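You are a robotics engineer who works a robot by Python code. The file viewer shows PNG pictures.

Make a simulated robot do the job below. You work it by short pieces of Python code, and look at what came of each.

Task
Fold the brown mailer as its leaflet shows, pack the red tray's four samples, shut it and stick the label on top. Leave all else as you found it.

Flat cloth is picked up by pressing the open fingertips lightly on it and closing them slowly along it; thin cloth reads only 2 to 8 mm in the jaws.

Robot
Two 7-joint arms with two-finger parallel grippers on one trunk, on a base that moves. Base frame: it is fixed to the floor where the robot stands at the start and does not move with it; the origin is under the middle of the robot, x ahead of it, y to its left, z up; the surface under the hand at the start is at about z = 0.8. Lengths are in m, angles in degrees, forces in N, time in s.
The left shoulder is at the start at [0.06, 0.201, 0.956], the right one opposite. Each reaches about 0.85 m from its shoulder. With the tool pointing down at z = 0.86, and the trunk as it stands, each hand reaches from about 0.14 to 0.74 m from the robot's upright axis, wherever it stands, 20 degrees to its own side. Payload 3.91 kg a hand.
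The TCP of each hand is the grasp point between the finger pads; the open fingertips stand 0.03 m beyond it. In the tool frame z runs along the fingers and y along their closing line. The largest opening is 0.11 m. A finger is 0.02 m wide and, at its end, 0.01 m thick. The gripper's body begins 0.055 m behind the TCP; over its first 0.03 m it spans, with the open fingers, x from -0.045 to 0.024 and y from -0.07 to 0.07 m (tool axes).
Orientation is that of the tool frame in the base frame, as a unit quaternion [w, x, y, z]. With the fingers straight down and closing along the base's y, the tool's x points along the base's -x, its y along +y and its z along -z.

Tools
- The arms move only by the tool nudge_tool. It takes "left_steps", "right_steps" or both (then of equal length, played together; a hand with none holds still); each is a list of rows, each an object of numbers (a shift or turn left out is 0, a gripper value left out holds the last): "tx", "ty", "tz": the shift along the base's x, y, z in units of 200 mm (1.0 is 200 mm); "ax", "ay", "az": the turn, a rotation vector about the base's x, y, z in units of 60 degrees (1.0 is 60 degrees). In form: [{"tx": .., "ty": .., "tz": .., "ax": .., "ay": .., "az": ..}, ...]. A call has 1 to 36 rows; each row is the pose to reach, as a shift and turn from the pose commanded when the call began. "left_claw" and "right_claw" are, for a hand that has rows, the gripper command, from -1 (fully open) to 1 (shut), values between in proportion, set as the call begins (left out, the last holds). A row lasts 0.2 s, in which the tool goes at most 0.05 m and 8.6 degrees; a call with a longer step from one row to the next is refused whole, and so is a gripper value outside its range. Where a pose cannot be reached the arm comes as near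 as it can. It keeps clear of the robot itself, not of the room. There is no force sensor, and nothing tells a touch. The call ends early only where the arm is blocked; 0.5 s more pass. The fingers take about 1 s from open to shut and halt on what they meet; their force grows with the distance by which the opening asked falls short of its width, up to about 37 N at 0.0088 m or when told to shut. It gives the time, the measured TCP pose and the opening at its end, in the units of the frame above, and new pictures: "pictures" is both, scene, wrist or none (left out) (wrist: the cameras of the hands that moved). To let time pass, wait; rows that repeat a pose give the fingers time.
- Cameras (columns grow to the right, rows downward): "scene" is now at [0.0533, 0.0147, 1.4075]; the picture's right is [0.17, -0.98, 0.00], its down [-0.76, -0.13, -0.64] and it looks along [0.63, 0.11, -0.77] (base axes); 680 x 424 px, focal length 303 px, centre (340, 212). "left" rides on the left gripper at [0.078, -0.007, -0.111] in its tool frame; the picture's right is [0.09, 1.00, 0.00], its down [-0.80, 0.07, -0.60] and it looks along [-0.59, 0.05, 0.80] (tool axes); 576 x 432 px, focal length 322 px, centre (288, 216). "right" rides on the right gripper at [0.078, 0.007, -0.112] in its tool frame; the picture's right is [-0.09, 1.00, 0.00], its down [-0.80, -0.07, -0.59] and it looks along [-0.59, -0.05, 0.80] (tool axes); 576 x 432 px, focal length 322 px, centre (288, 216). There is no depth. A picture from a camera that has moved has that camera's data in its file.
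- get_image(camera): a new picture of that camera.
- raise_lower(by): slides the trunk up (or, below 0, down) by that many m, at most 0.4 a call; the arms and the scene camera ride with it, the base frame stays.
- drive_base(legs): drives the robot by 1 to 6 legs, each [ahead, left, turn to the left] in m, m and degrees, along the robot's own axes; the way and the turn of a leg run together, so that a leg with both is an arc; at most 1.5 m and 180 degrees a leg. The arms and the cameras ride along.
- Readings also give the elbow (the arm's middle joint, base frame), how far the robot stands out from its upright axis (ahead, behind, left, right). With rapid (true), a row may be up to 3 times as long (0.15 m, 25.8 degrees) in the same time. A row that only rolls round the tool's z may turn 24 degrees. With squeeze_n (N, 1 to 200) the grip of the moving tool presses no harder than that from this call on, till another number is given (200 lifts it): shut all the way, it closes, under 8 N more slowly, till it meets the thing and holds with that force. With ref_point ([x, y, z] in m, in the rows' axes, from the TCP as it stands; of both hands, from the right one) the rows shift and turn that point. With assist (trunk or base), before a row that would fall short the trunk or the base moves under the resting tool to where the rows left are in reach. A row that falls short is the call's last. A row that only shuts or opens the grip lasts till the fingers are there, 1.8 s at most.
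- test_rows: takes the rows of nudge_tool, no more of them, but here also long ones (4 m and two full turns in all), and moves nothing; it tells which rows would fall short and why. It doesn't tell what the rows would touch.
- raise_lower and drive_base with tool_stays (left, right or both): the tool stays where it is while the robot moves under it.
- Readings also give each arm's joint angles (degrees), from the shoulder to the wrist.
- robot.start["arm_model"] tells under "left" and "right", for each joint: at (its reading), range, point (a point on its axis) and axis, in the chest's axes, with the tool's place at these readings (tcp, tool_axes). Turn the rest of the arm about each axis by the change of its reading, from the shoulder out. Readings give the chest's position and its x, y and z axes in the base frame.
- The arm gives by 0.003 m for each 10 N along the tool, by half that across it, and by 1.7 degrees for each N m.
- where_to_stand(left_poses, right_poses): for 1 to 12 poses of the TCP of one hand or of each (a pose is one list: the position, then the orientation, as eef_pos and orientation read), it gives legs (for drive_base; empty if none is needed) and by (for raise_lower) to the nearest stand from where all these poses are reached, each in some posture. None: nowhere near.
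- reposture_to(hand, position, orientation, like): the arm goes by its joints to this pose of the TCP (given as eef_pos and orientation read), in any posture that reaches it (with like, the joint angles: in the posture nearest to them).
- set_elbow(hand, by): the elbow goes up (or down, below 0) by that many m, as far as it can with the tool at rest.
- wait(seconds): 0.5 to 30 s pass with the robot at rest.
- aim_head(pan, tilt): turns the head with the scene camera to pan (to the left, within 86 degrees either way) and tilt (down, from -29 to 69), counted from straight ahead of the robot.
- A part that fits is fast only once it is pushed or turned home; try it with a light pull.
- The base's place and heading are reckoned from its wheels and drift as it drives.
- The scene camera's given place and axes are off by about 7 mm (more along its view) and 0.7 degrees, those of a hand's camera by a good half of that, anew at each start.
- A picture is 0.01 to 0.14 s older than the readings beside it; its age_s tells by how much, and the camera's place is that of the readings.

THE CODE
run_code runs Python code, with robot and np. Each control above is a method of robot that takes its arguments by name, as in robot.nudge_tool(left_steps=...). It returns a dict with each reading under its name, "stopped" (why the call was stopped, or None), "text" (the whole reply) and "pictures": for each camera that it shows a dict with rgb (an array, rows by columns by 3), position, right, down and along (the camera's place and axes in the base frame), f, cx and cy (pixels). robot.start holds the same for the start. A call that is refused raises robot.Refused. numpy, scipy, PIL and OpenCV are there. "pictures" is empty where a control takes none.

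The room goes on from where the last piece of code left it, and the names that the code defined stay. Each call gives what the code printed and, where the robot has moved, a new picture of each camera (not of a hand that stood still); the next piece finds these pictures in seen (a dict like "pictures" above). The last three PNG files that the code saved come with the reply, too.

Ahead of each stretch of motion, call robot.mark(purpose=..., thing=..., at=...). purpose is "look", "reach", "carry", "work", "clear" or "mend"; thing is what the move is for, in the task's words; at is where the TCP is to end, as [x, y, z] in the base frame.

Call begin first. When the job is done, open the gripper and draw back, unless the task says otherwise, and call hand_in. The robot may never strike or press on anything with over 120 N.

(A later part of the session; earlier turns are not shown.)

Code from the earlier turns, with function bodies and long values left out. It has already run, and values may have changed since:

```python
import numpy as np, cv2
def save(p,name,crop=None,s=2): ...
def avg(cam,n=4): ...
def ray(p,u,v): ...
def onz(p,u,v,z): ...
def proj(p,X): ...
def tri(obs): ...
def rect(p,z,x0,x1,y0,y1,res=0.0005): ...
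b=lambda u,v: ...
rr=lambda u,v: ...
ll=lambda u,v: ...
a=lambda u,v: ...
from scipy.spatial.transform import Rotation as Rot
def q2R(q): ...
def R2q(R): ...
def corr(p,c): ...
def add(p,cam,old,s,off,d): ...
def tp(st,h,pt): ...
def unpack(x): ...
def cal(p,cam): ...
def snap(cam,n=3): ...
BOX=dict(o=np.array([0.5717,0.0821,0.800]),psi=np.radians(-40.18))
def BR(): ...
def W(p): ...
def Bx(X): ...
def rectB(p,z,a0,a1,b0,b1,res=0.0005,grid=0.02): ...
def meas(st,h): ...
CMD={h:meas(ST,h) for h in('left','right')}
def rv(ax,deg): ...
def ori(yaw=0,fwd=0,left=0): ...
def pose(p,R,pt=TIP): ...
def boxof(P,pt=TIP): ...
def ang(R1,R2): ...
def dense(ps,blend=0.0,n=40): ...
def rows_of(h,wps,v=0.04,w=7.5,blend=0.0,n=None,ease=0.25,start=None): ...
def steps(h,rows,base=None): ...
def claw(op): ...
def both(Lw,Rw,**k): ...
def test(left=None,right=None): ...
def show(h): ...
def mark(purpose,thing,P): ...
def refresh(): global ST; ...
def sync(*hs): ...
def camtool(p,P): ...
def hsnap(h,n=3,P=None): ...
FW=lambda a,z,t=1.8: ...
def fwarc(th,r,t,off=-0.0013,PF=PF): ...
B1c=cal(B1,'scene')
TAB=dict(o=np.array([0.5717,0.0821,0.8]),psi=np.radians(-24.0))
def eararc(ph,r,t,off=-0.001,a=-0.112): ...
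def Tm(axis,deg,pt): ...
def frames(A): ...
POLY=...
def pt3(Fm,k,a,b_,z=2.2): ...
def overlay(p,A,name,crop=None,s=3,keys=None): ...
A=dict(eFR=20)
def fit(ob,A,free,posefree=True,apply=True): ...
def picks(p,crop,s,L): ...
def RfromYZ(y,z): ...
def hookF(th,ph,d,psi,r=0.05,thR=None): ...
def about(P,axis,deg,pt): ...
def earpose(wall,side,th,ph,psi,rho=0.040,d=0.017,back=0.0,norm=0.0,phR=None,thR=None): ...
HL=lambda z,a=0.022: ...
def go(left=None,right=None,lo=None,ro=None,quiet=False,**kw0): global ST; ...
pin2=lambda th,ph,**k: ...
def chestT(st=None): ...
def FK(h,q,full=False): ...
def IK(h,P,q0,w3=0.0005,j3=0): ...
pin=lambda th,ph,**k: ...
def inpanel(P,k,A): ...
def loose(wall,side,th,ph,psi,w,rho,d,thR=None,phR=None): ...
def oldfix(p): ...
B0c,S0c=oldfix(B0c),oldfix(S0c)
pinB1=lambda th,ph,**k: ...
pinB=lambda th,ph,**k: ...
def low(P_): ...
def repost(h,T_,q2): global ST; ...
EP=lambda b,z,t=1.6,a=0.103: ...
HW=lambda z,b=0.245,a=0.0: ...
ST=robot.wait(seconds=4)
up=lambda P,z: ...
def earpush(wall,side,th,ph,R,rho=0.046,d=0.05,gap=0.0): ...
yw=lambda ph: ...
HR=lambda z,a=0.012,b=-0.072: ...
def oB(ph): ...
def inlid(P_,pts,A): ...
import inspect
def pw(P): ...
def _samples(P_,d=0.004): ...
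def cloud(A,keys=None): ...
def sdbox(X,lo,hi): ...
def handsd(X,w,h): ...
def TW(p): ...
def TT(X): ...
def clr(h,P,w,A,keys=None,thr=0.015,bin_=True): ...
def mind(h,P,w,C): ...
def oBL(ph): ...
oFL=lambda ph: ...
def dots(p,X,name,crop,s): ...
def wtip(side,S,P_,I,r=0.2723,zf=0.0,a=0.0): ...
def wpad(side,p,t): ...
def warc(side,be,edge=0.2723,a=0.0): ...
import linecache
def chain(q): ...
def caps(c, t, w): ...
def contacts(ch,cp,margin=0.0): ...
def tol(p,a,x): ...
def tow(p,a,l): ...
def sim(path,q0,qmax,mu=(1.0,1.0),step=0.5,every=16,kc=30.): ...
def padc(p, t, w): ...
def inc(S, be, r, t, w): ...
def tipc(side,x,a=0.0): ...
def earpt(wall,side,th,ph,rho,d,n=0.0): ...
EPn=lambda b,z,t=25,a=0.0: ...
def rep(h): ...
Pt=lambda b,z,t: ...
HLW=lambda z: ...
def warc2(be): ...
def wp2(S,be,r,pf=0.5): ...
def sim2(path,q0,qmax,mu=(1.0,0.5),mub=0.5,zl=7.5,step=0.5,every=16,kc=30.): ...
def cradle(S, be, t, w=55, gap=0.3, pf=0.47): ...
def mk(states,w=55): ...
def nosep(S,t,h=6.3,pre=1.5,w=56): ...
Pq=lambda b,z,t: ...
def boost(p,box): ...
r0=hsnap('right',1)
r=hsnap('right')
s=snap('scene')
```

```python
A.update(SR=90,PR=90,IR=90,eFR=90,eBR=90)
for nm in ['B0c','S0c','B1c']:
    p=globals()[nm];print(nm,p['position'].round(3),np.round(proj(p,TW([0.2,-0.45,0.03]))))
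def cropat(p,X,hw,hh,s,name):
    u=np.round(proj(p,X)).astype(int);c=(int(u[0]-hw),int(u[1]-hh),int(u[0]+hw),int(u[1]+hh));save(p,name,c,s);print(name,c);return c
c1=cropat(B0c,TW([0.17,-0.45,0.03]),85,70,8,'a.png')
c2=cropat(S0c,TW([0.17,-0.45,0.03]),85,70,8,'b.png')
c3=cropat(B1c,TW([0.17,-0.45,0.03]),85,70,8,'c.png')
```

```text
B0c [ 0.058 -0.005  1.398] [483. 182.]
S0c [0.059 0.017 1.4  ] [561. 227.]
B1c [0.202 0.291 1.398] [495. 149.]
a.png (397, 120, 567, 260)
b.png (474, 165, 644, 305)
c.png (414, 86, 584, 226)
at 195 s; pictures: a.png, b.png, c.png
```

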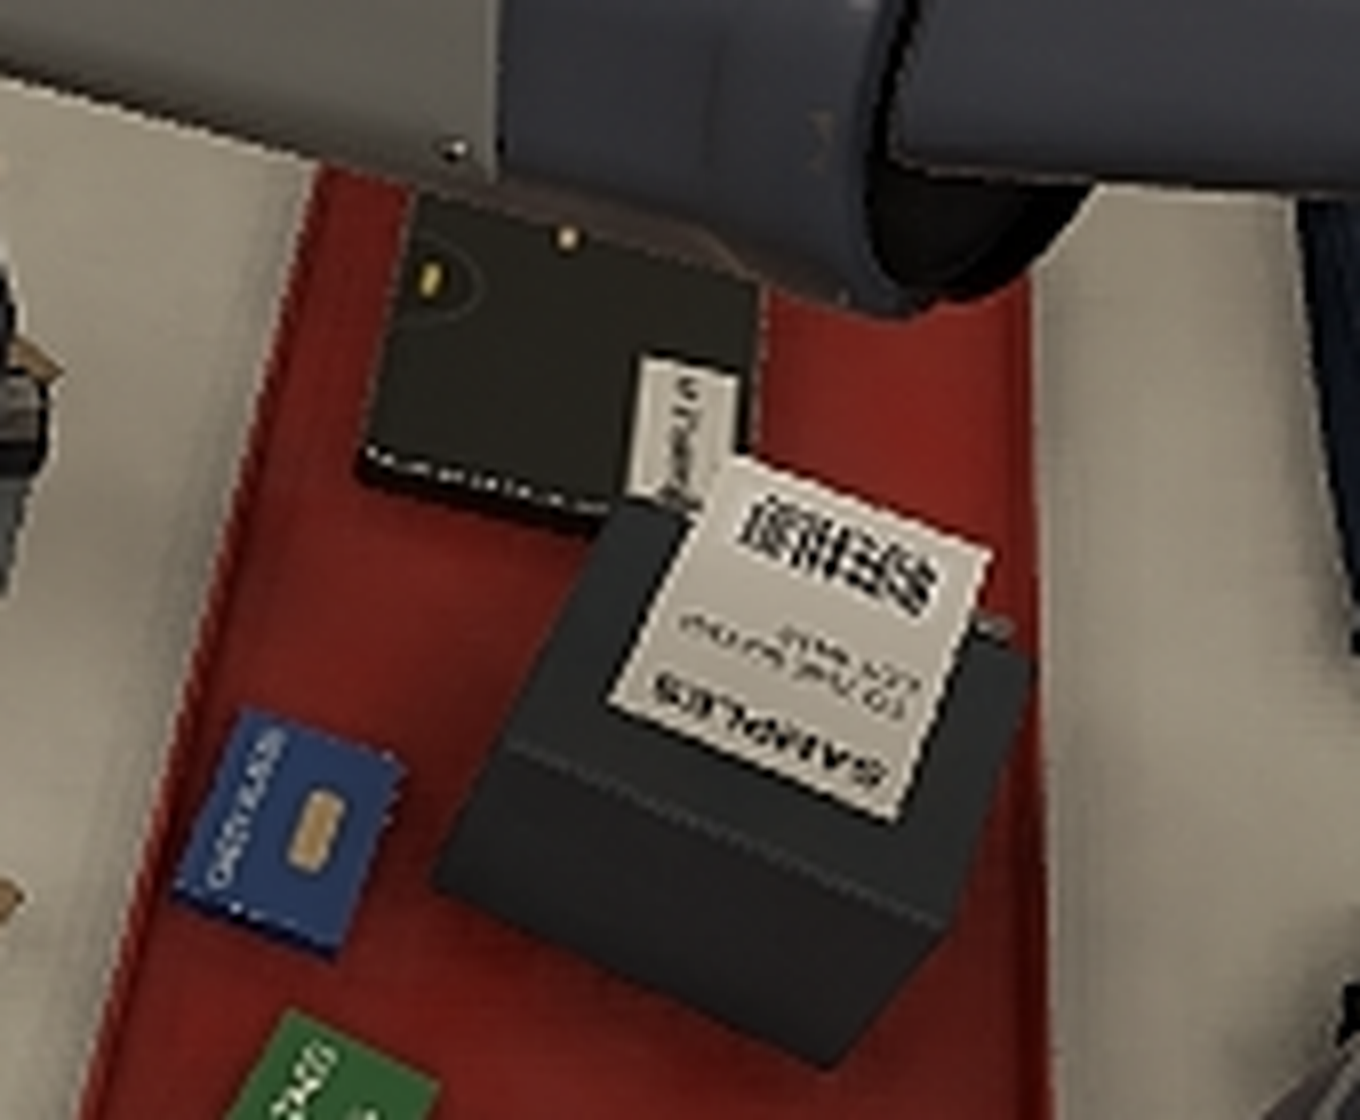

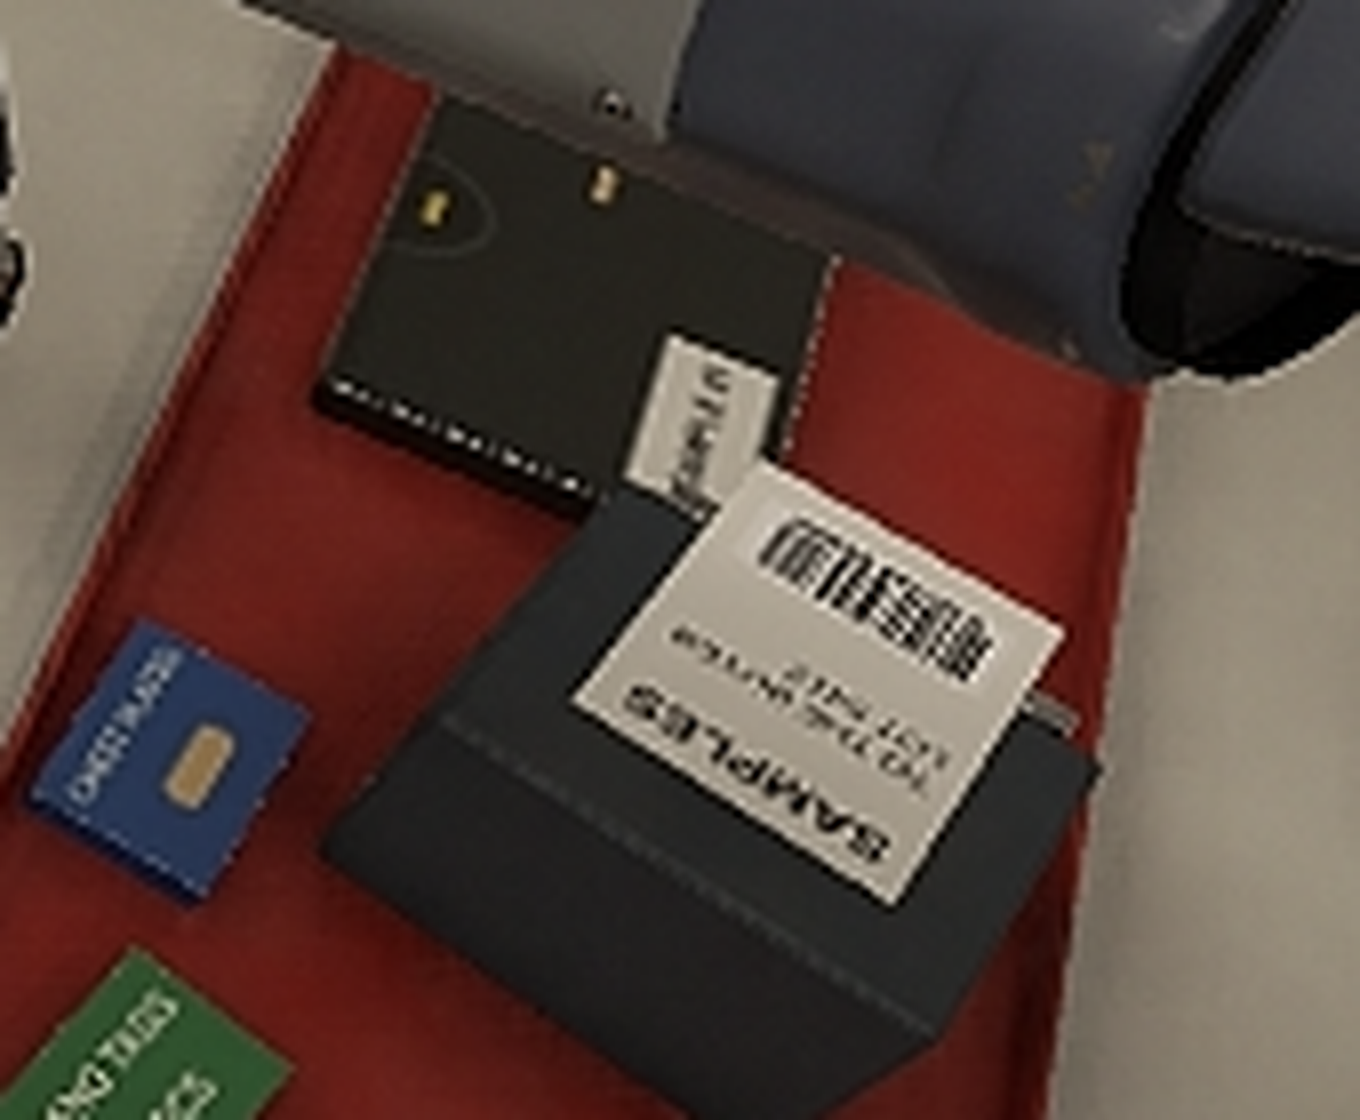

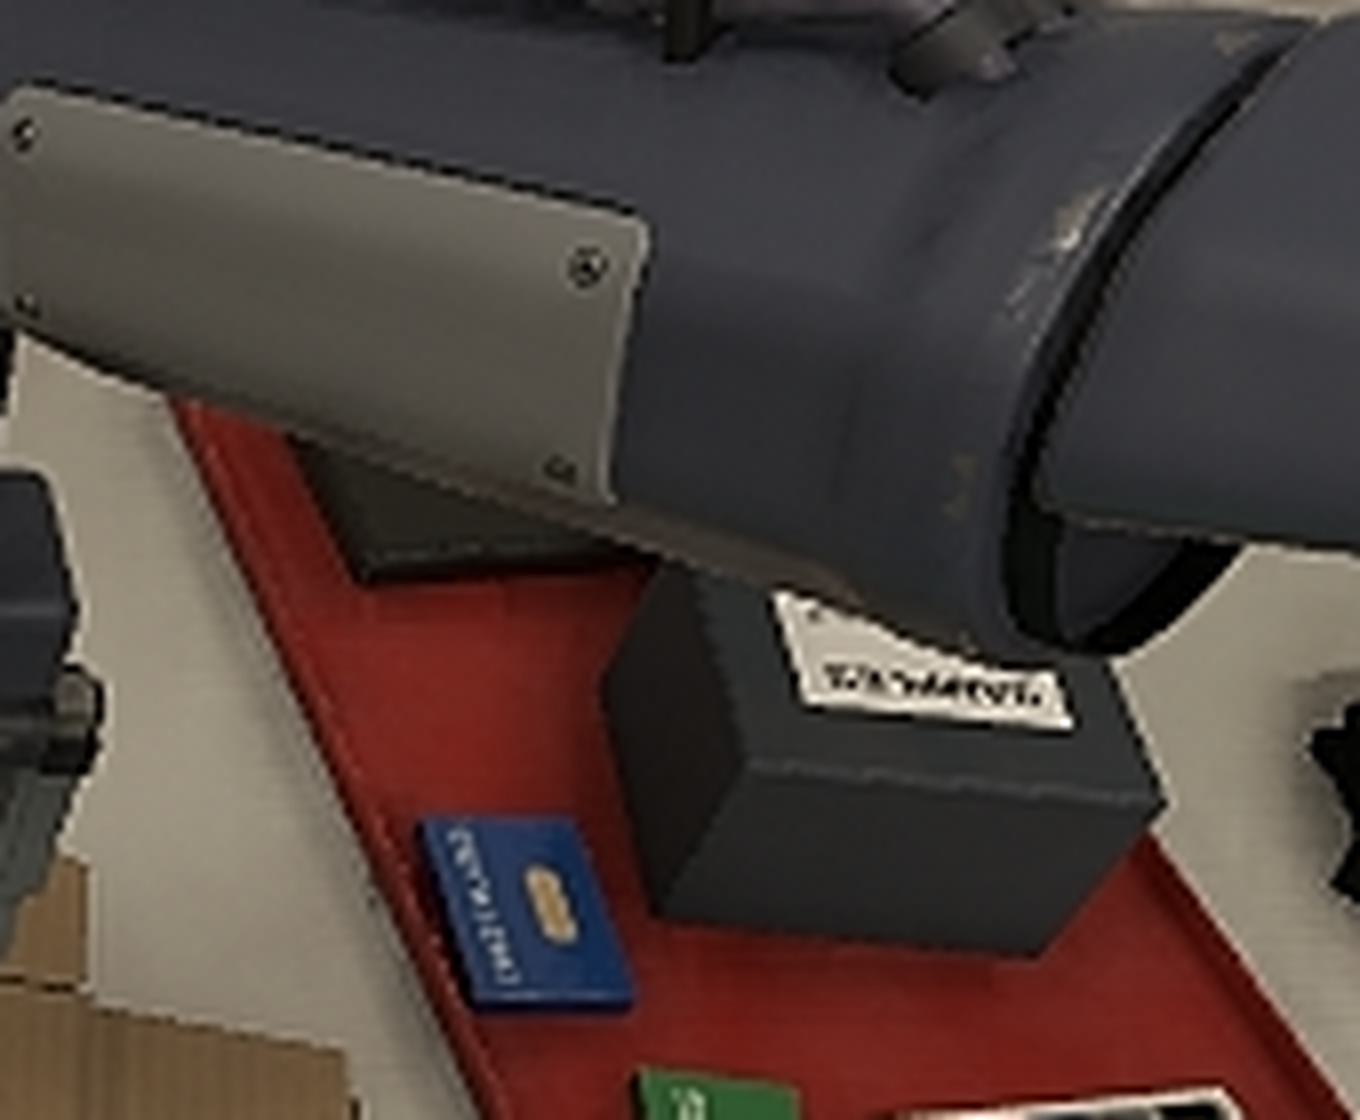

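```python
def T3(L):
    X,e=tri([(p,c[0]+u/8,c[1]+v/8) for (p,c),uv in zip(((B0c,c1),(S0c,c2),(B1c,c3)),L) if uv for u,v in [uv]]);return (TT(X)*1000).round(1),np.round(np.abs(e).max(),1)
for nm,L in dict(shirtNL=[(367,452),(325,378),(358,566)],blueNL=[(175,890),(32,792),(478,1000)],blueNR=[(342,938),(207,888),(635,997)],blueFL=[(245,708),(138,620),(425,818)],blueFR=[(405,762),(312,712),(578,818)],dispNL=[(505,745),(440,715),(750,765)],dispNR=[(950,928),(935,1040),(1167,800)],dispNLb=[(435,885),(322,850),(655,918)],labNL=[(610,703),(572,700),(803,703)],labNR=[(897,822),(893,905),(1075,728)],greenFL=[(290,1010),(135,945),(640,1068)]).items(): print(nm,*T3(L))
f=lambda u,v,z:(TT(onz(S0c,c2[0]+u/8,c2[1]+v/8,0.8+z))*1000).round(1)
for z in(0.02,0.025): print(z,f(325,378,z),f(432,92,z),f(835,260,z),f(785,450,z),f(595,497,z))
for z in(0.085,): print('label',f(760,455,z),f(1063,630,z),f(893,905,z),f(572,700,z),'disp',f(620,485,z),f(1100,765,z),f(1075,722,z))
```

```text
shirtNL [ 199.3 -351.4   13.4] 0.9
blueNL [   5.  -325.1   10.5] 0.3
blueNR [   2.3 -373.1   11.6] 0.7
blueFL [  75.6 -331.7   14.9] 0.3
blueFR [  71.3 -380.9   15.1] 0.3
dispNL [  36.2 -396.3   74.5] 0.5
dispNR [  10.7 -509.8   76. ] 0.4
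dispNLb [  37.4 -397.2    3.9] 0.4
labNL [  58.4 -421.7   76.3] 0.3
labNR [  39.2 -495.4   78.8] 0.3
greenFL [ -26.1 -362.7   12.7] 0.4
0.02 [ 193.3 -350.2   20. ] [ 344.4 -346.    20. ] [ 337.  -471.6   20. ] [ 243.2 -471.6   20. ] [ 191.8 -428.4   20. ]
0.025 [ 187.8 -349.5   25. ] [ 337.6 -345.3   25. ] [ 330.3 -469.8   25. ] [ 237.3 -469.9   25. ] [ 186.4 -427.    25. ]
label [ 160.8 -443.6   85. ] [ 143.3 -516.2   85. ] [  33.9 -492.3   85. ] [  50.8 -419.    85. ] disp [ 128.8 -415.    85. ] [ 103.9 -528.    85. ] [ 114.3 -521.7   85. ]
at 195 s; pictures: none, as the robot has not moved
```

```python
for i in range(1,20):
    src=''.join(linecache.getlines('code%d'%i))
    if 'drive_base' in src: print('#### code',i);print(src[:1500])
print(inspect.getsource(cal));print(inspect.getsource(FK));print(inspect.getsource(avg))
print(TT([0.1538,0.3151,0.8]),TT(BOX['o']),np.degrees(BOX['psi']-TAB['psi']))
```

```text
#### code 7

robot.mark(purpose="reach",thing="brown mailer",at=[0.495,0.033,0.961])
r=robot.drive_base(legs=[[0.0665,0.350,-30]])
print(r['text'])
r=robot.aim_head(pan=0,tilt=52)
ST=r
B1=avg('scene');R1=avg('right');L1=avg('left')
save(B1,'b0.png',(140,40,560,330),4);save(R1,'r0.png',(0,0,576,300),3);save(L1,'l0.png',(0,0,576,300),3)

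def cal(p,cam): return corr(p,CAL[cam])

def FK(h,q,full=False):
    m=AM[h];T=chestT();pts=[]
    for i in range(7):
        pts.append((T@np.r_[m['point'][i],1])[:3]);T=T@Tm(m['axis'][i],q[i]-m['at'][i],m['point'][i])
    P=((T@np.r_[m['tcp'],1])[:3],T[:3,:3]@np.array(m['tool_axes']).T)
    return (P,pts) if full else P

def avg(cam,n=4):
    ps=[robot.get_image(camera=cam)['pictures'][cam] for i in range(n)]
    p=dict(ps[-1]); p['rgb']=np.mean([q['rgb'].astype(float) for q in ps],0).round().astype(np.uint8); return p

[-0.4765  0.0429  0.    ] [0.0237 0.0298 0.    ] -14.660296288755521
at 195 s; pictures: none, as the robot has not moved
```

```python
Ru=rows_of('right',[Pq(120,85,0),pose([-0.01,-0.15,0.135],ori(0,0,0))],v=0.04,blend=0.02)
Lu=rows_of('left',[up(CMD['left'],0.011)],n=len(Ru))
mark('clear','right side wall',Ru[-1]);go(Lu,Ru)
def basepose(st):
    x,y,h=st['robot x, y, heading'];return np.array([x,y,0]),np.radians(h)
def drive(legs,carrybox=False):
    global ST
    p0,h0=basepose(ST);ST=robot.drive_base(legs=legs);p1,h1=basepose(ST);Rz=Rot.from_rotvec([0,0,h1-h0]).as_matrix()
    for h in('left','right'): CMD[h]=(p1+Rz@(CMD[h][0]-p0),Rz@CMD[h][1])
    if carrybox: BOX['o']=p1+Rz@(BOX['o']-p0);BOX['psi']+=h1-h0
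    print(ST['stopped'],ST['time'],ST['robot x, y, heading'],TT(p1+[0,0,0.8]))
    show('left');show('right')
S1pre=snap('scene');save(S1pre,'a.png',(400,90,620,290),5)
robot.mark(purpose='carry',thing='brown mailer',at=[round(float(x),3) for x in TW([-0.03,0.07,0.055])])
drive([[-0.0156,-0.254,20.9]],True)
s=snap('scene');save(s,'s.png',None,2);overlay(s,A,'o.png',(200,60,520,300),4)
```

```text
t 196.3 rows 4
left tip [ -1.7 117.9  27.5] err mm [-0.4  0.3  1.5] rot err [ 0.3 -0.4  0. ] open 0.0089 j [-11.2, 38.3, -0.8, 87.6, -22.8, 59.6, 13.7] elbow [-267.  182.  421.]
right tip [ -11.2 -150.1  136.9] err mm [-1.2 -0.1  1.9] rot err [0.  0.  0.2] open 0.0337 j [-22.9, 26.5, -2.3, 88.2, -18.6, 73.4, 36.1] elbow [-252. -330.  463.]
None 198.4 [0.055, 0.0881, -9.3] [-0.4745 -0.2047  0.    ]
left tip [  1.4 113.5  27. ] err mm [ 2.7 -4.1  1. ] rot err [ 0.2 -0.3  0. ] open 0.0089 j [-11.2, 38.3, -0.8, 87.6, -22.8, 59.5, 13.7] elbow [-262.  175.  419.]
right tip [  -5.8 -153.8  136.2] err mm [ 4.2 -3.8  1.2] rot err [-0.1  0.1  0.2] open 0.0337 j [-22.9, 26.6, -2.3, 88.2, -18.6, 73.4, 36.2] elbow [-249. -330.  463.]
at 198 s; pictures: scene, right, left, a.png, s.png, o.png
```

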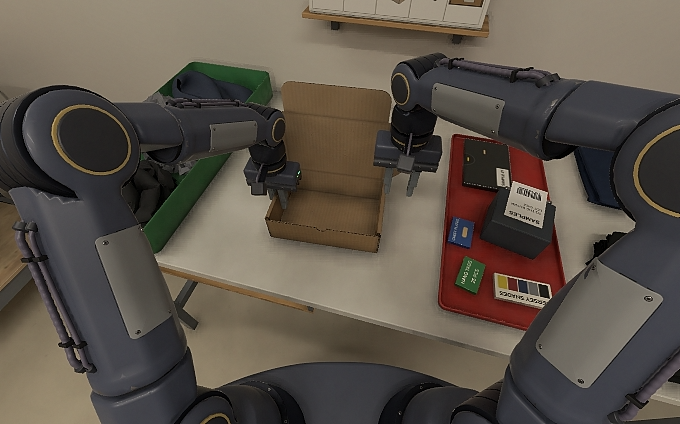

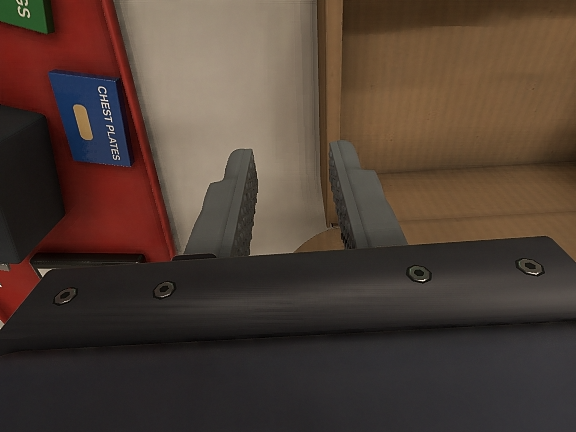

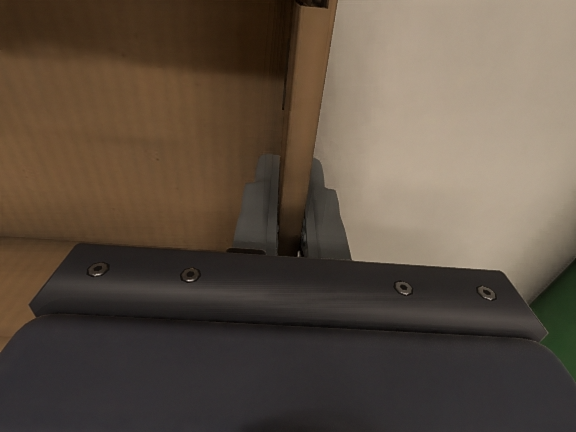

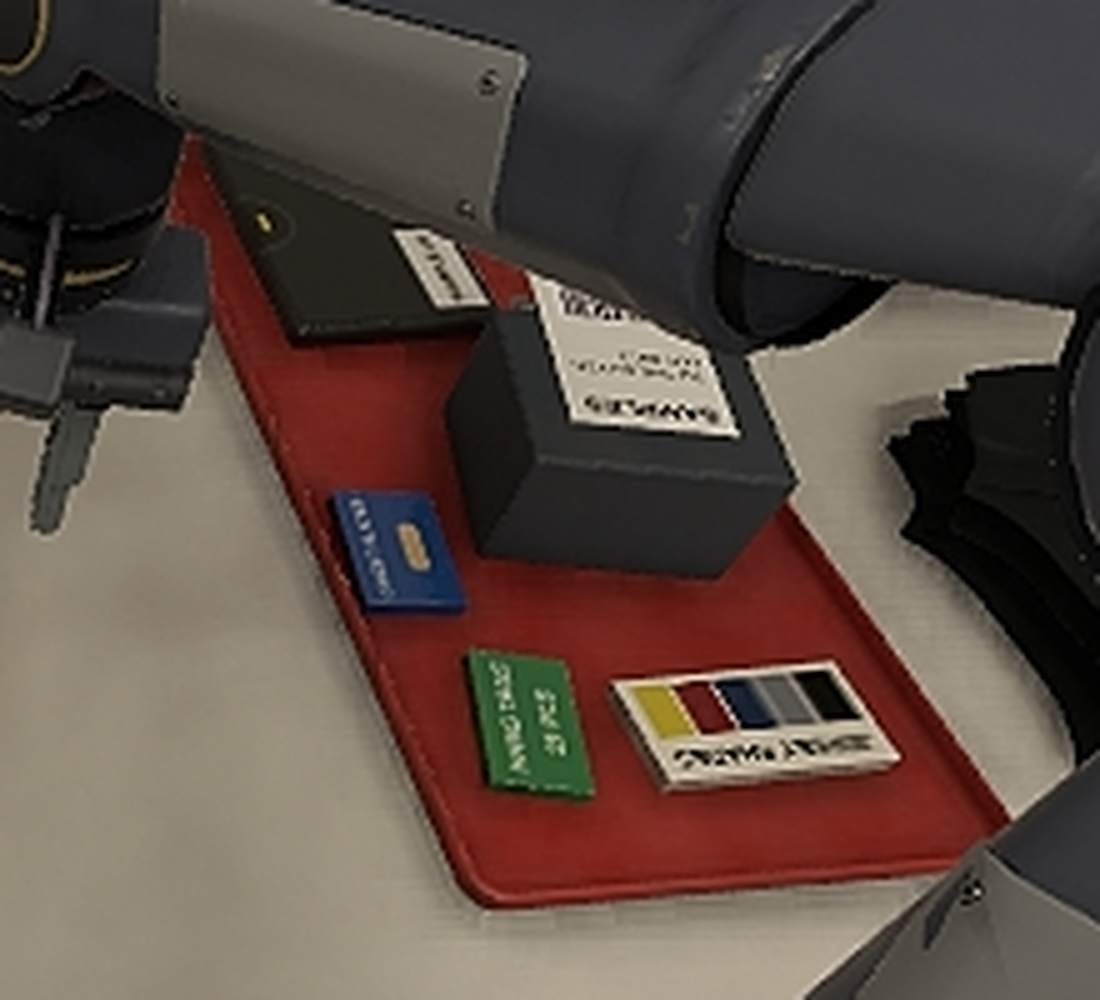

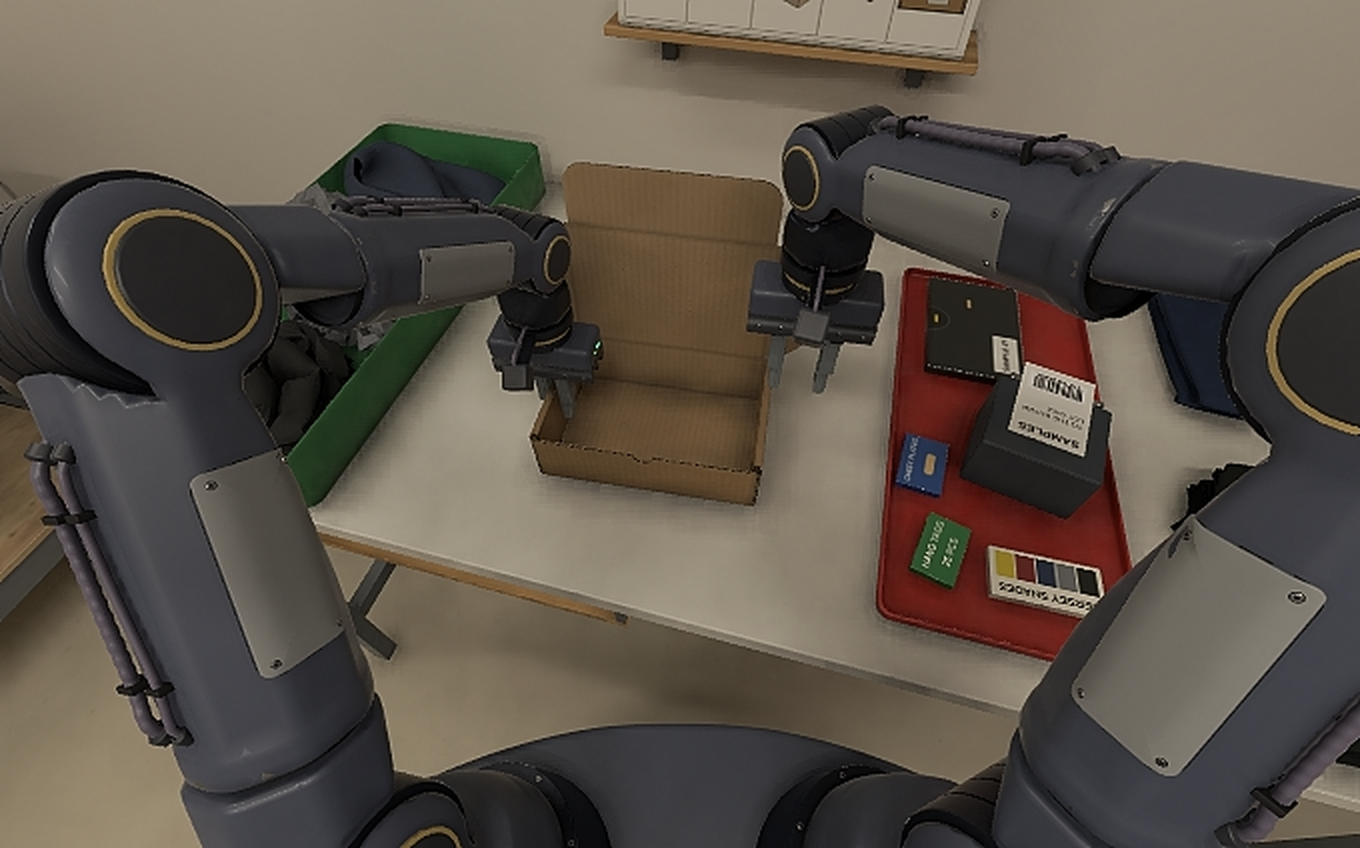

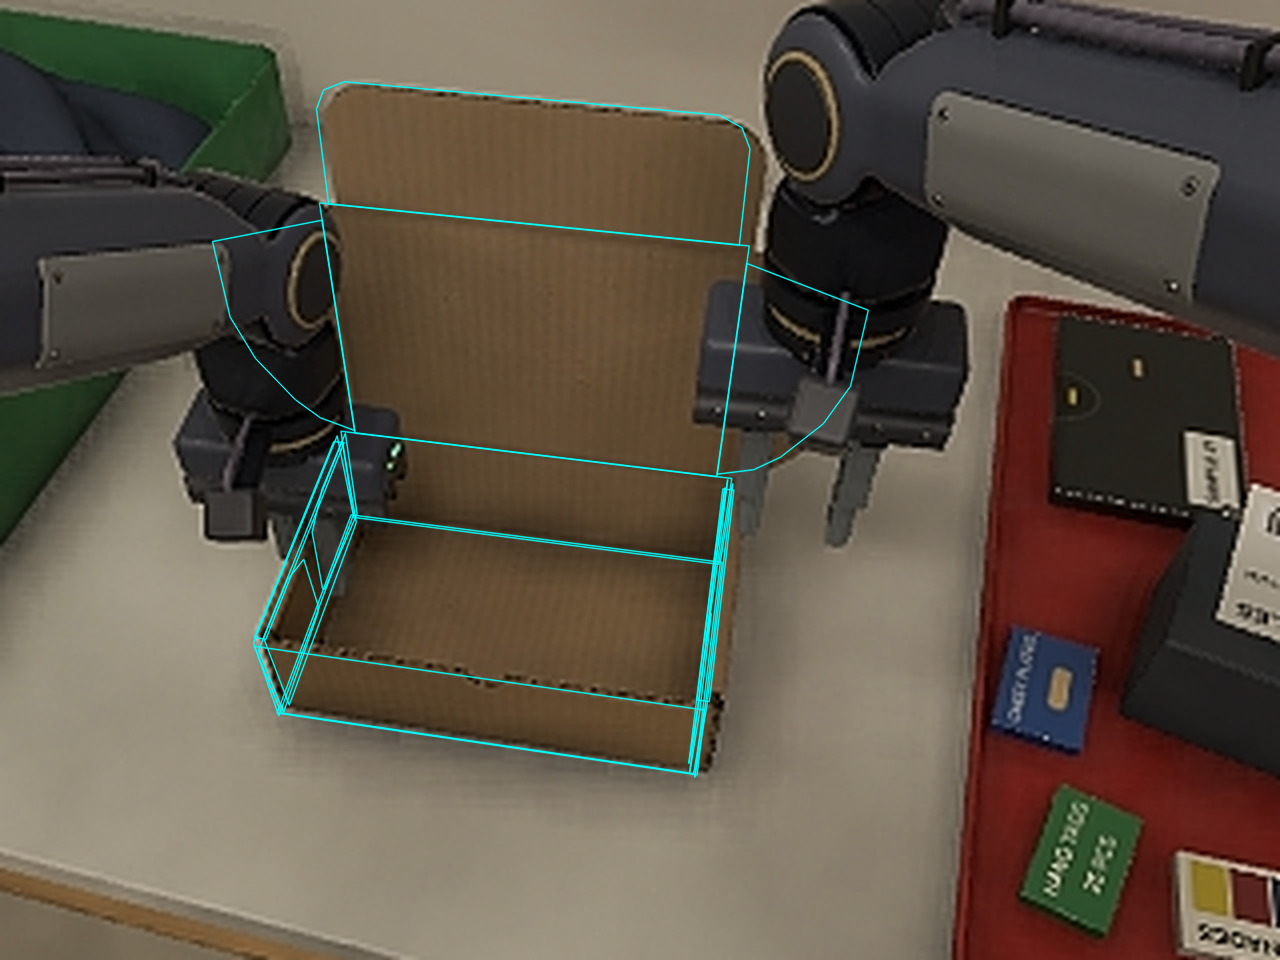

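```python
print(A); print(BOX); print(TAB)
print(POLY)
sync('left','right')
show('left'); show('right')
s=snap('scene'); save(s,'s.png',None,2)
```

```text
{'eFR': 90, 'F': 86.79346807684617, 'eBR': 90, 'B': 84.27578914486769, 'lid': 1.9937433835994987, 'eBL': 90, 'eFL': 90, 'SL': 90, 'PL': 90, 'IL': 90, 'SR': 90, 'PR': 90, 'IR': 90}
{'o': array([0.5535, 0.0454, 0.8   ]), 'psi': np.float64(-0.3152116341244965)}
{'o': array([0.5717, 0.0821, 0.8   ]), 'psi': np.float64(-0.4188790204786391)}
{'base': [(-79, -123), (-79, 123), (79, 123), (79, -123)], 'F': [(-79, -121), (-151, -121), (-151, 121), (-79, 121)], 'B': [(79, -121), (151, -121), (151, 121), (79, 121)], 'lid': [(151, -112), (307, -112), (307, 112), (151, 112)], 'tuck': [(307, -107), (358, -106), (368, -101), (373, -90), (373, 90), (368, 101), (358, 106), (307, 107)], 'eFL': [(-82, 120), (-82, 191), (-85.5, 194), (-133, 194), (-145.5, 169.5), (-149, 120)], 'eBL': [(82, 120), (82, 191), (85.5, 194), (133, 194), (145.5, 169.5), (149, 120)], 'SL': [(-80, 123), (-80, 195.5), (80, 195.5), (80, 123)], 'PL': [(-76, 195.5), (-76, 202), (76, 202), (76, 195.5)], 'IL': [(-76, 202), (-72.6, 273), (72.6, 273), (76, 202)], 'fL': [(153, 112), (160, 133), (172, 147), (200, 167), (228, 177), (277, 177), (297, 112)], 'eFR': [(-82, -120), (-82, -191), (-85.5, -194), (-133, -194), (-145.5, -169.5), (-149, -120)], 'eBR': [(82, -120), (82, -191), (85.5, -194), (133, -194), (145.5, -169.5), (149, -120)], 'SR': [(-80, -123), (-80, -195.5), (80, -195.5), (80, -123)], 'PR': [(-76, -195.5), (-76, -202), (76, -202), (76, -195.5)], 'IR': [(-76, -202), (-72.6, -273), (72.6, -273), (76, -202)], 'fR': [(153, -112), (160, -133), (172, -147), (200, -167), (228, -177), (277, -177), (297, -112)]}
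left tip [  1.4 113.5  27. ] err mm [0. 0. 0.] rot err [0. 0. 0.] open 0.0089 j [-11.2, 38.3, -0.8, 87.6, -22.8, 59.5, 13.7] elbow [-262.  175.  419.]
right tip [  -5.8 -153.8  136.2] err mm [0. 0. 0.] rot err [0. 0. 0.] open 0.0337 j [-22.9, 26.6, -2.3, 88.2, -18.6, 73.4, 36.2] elbow [-249. -330.  463.]
at 198 s; pictures: s.png
```

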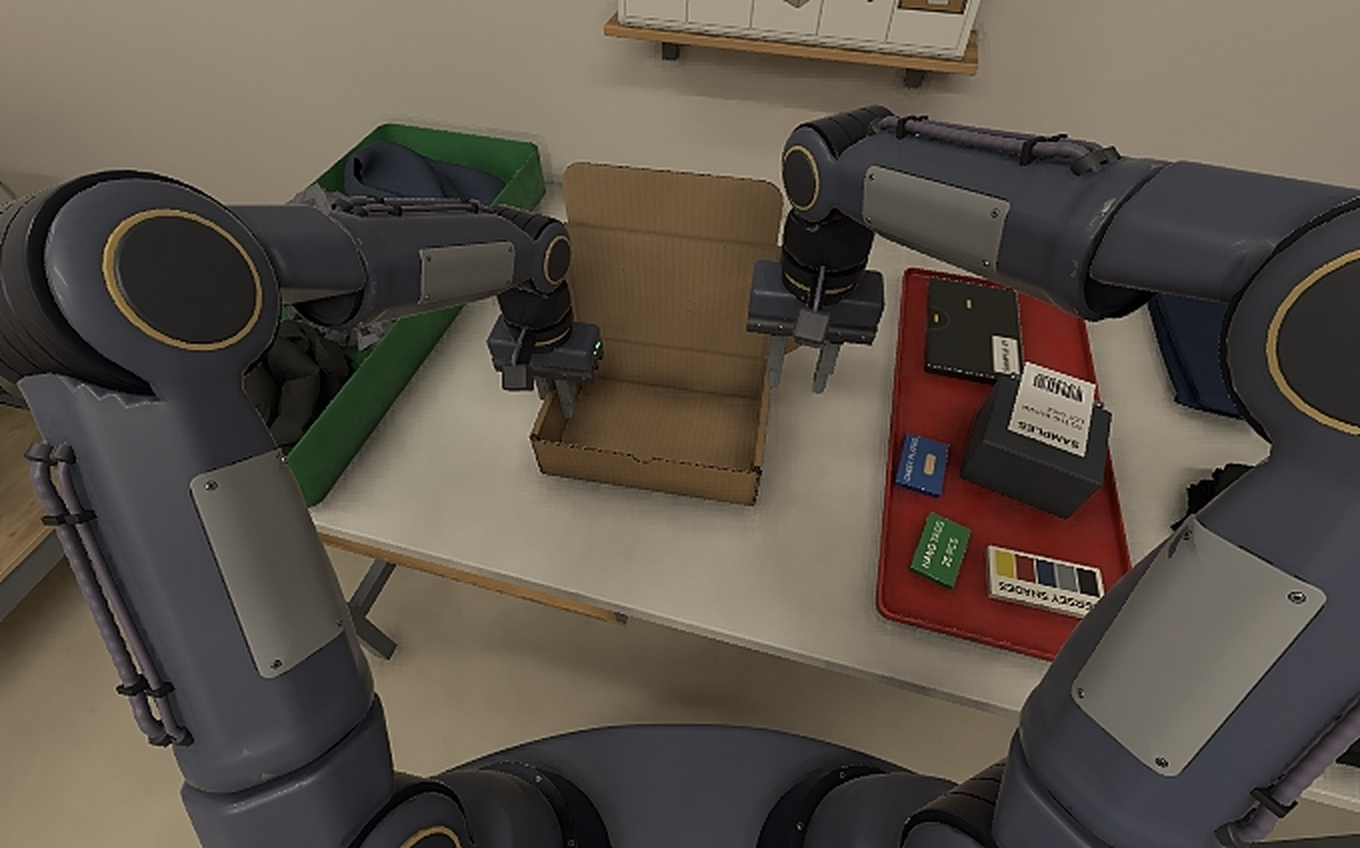

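```python
s=snap('scene',n=8)
save(s,'tray.png',(425,120,590,335),6)
save(s,'box.png',(245,70,425,265),6)
print(s['position'])
print(ST.keys() if hasattr(ST,'keys') else ST)
```

```text
[0.1118 0.0767 1.3985]
dict_keys(['stopped', 'text', 'time', 'left_eef_pos', 'left_orientation', 'left_opening', 'left_joint angles', 'left_elbow', 'right_eef_pos', 'right_orientation', 'right_opening', 'right_joint angles', 'right_elbow', 'trunk travel left (down, up)', 'robot x, y, heading', 'stands out', 'chest position', 'chest axes', 'head pan, tilt', 'pictures'])
at 198 s; pictures: tray.png, box.png
```

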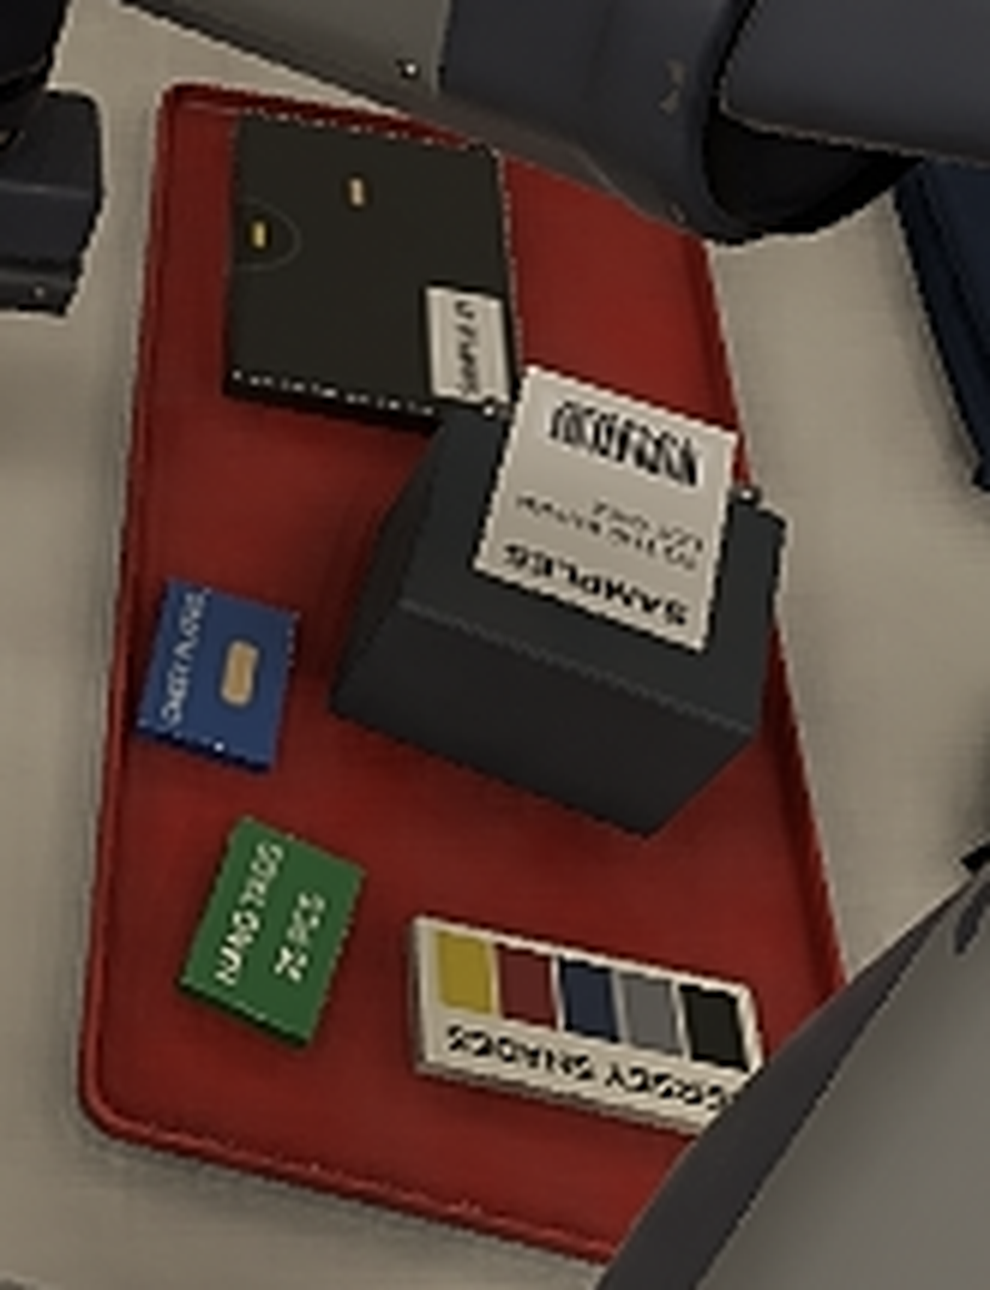

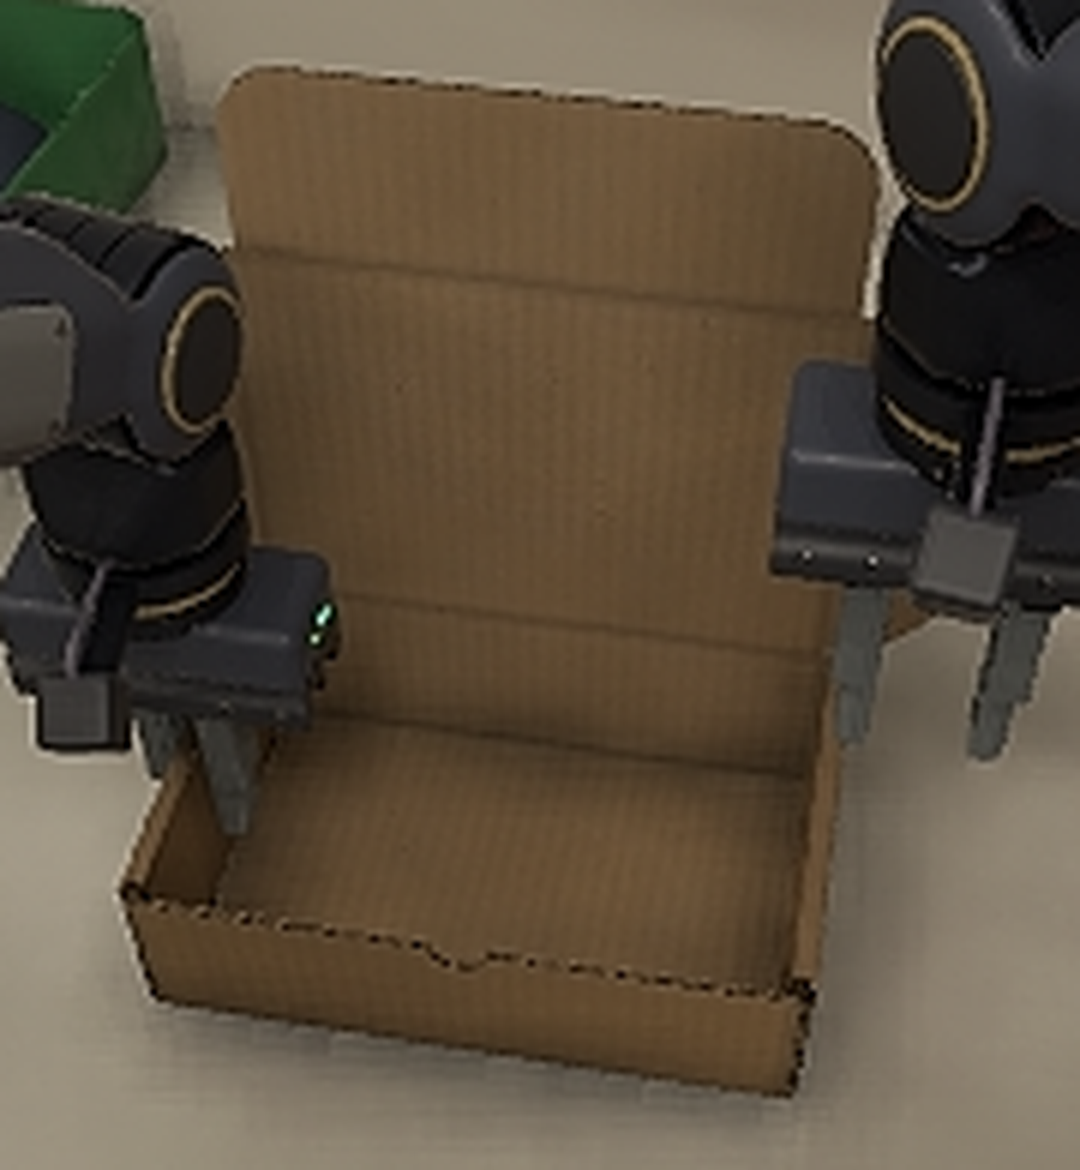

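```python
crop=(245,70,425,265)
ob=picks(s,crop,6,[('tuck',(307,-107),(862,316)),('F',(-151,121,0),(126,893)),('F',(-151,-121,0),(810,995)),('F',(-79,123,0),(155,998)),('F',(-79,-123,0),(795,1093)),('tuck',(373,90),(262,68)),('tuck',(373,-90),(825,124))])
fit(ob,A,['B'],apply=True)
overlay(s,A,'ov.png',crop,6)
show('left')
c=(425,120)
def T_(u,v,z): return TT(onz(s,c[0]+u/6,c[1]+v/6,0.8+z))
for z in (0.012,0.02,0.03,0.04):
    Q=np.array([T_(u,v,z) for u,v in [(240,115),(497,150),(518,415),(228,375)]])
    print(z,(Q[:,:2]*1000).round(0).tolist(),[round(1000*np.linalg.norm(Q[i]-Q[(i+1)%4])) for i in range(4)])
print('near-left bottom',T_(222,395,0.003))
print('tray',[(T_(u,v,0.02)[:2]*1000).round() for u,v in [(165,90),(82,1100),(600,1255),(840,980),(705,245)]])
for nm,L,z in (('blue',[(170,580),(298,598),(272,750),(140,728)],0.018),('green',[(245,817),(365,862),(308,1028),(183,975)],0.015),('shades',[(418,918),(750,988),(420,1060)],0.013)):
    Q=np.array([T_(u,v,z) for u,v in L]);print(nm,(Q[:,:2]*1000).round(0).tolist(),[round(1000*np.linalg.norm(Q[i]-Q[(i+1)%len(Q)])) for i in range(len(Q))])
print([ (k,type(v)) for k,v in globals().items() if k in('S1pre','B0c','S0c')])
for nm in('S1pre','S0c'):
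    p=globals()[nm]; u=proj(p,TW(np.array([0.3,-0.41,0.02]))); print(nm,u,p['position'])
    u=u.ravel()
    save(p,nm+'.png',(int(u[0])-50,int(u[1])-45,int(u[0])+50,int(u[1])+45),9)
```

```text
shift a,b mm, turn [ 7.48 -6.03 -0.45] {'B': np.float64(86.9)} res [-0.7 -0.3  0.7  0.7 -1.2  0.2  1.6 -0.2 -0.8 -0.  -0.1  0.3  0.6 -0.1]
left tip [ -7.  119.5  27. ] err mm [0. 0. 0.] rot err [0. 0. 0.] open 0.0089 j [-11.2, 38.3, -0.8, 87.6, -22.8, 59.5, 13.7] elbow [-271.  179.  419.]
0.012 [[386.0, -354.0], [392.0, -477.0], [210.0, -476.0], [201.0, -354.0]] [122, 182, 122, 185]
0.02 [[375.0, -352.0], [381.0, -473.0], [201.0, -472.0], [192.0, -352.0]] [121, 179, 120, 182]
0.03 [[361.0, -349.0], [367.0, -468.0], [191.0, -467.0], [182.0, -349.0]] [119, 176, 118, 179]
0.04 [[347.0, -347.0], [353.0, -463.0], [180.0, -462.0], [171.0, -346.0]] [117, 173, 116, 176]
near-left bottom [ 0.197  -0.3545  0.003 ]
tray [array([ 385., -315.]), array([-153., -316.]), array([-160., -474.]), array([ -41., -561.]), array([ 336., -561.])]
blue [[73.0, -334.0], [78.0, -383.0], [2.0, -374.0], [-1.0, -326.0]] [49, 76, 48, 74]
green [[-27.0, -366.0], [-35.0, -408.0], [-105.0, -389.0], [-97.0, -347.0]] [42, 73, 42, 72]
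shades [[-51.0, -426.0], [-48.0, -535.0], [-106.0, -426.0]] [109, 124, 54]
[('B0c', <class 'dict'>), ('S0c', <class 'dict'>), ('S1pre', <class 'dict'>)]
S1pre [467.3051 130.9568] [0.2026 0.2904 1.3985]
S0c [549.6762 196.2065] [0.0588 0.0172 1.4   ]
at 198 s; pictures: ov.png, S1pre.png, S0c.png
```

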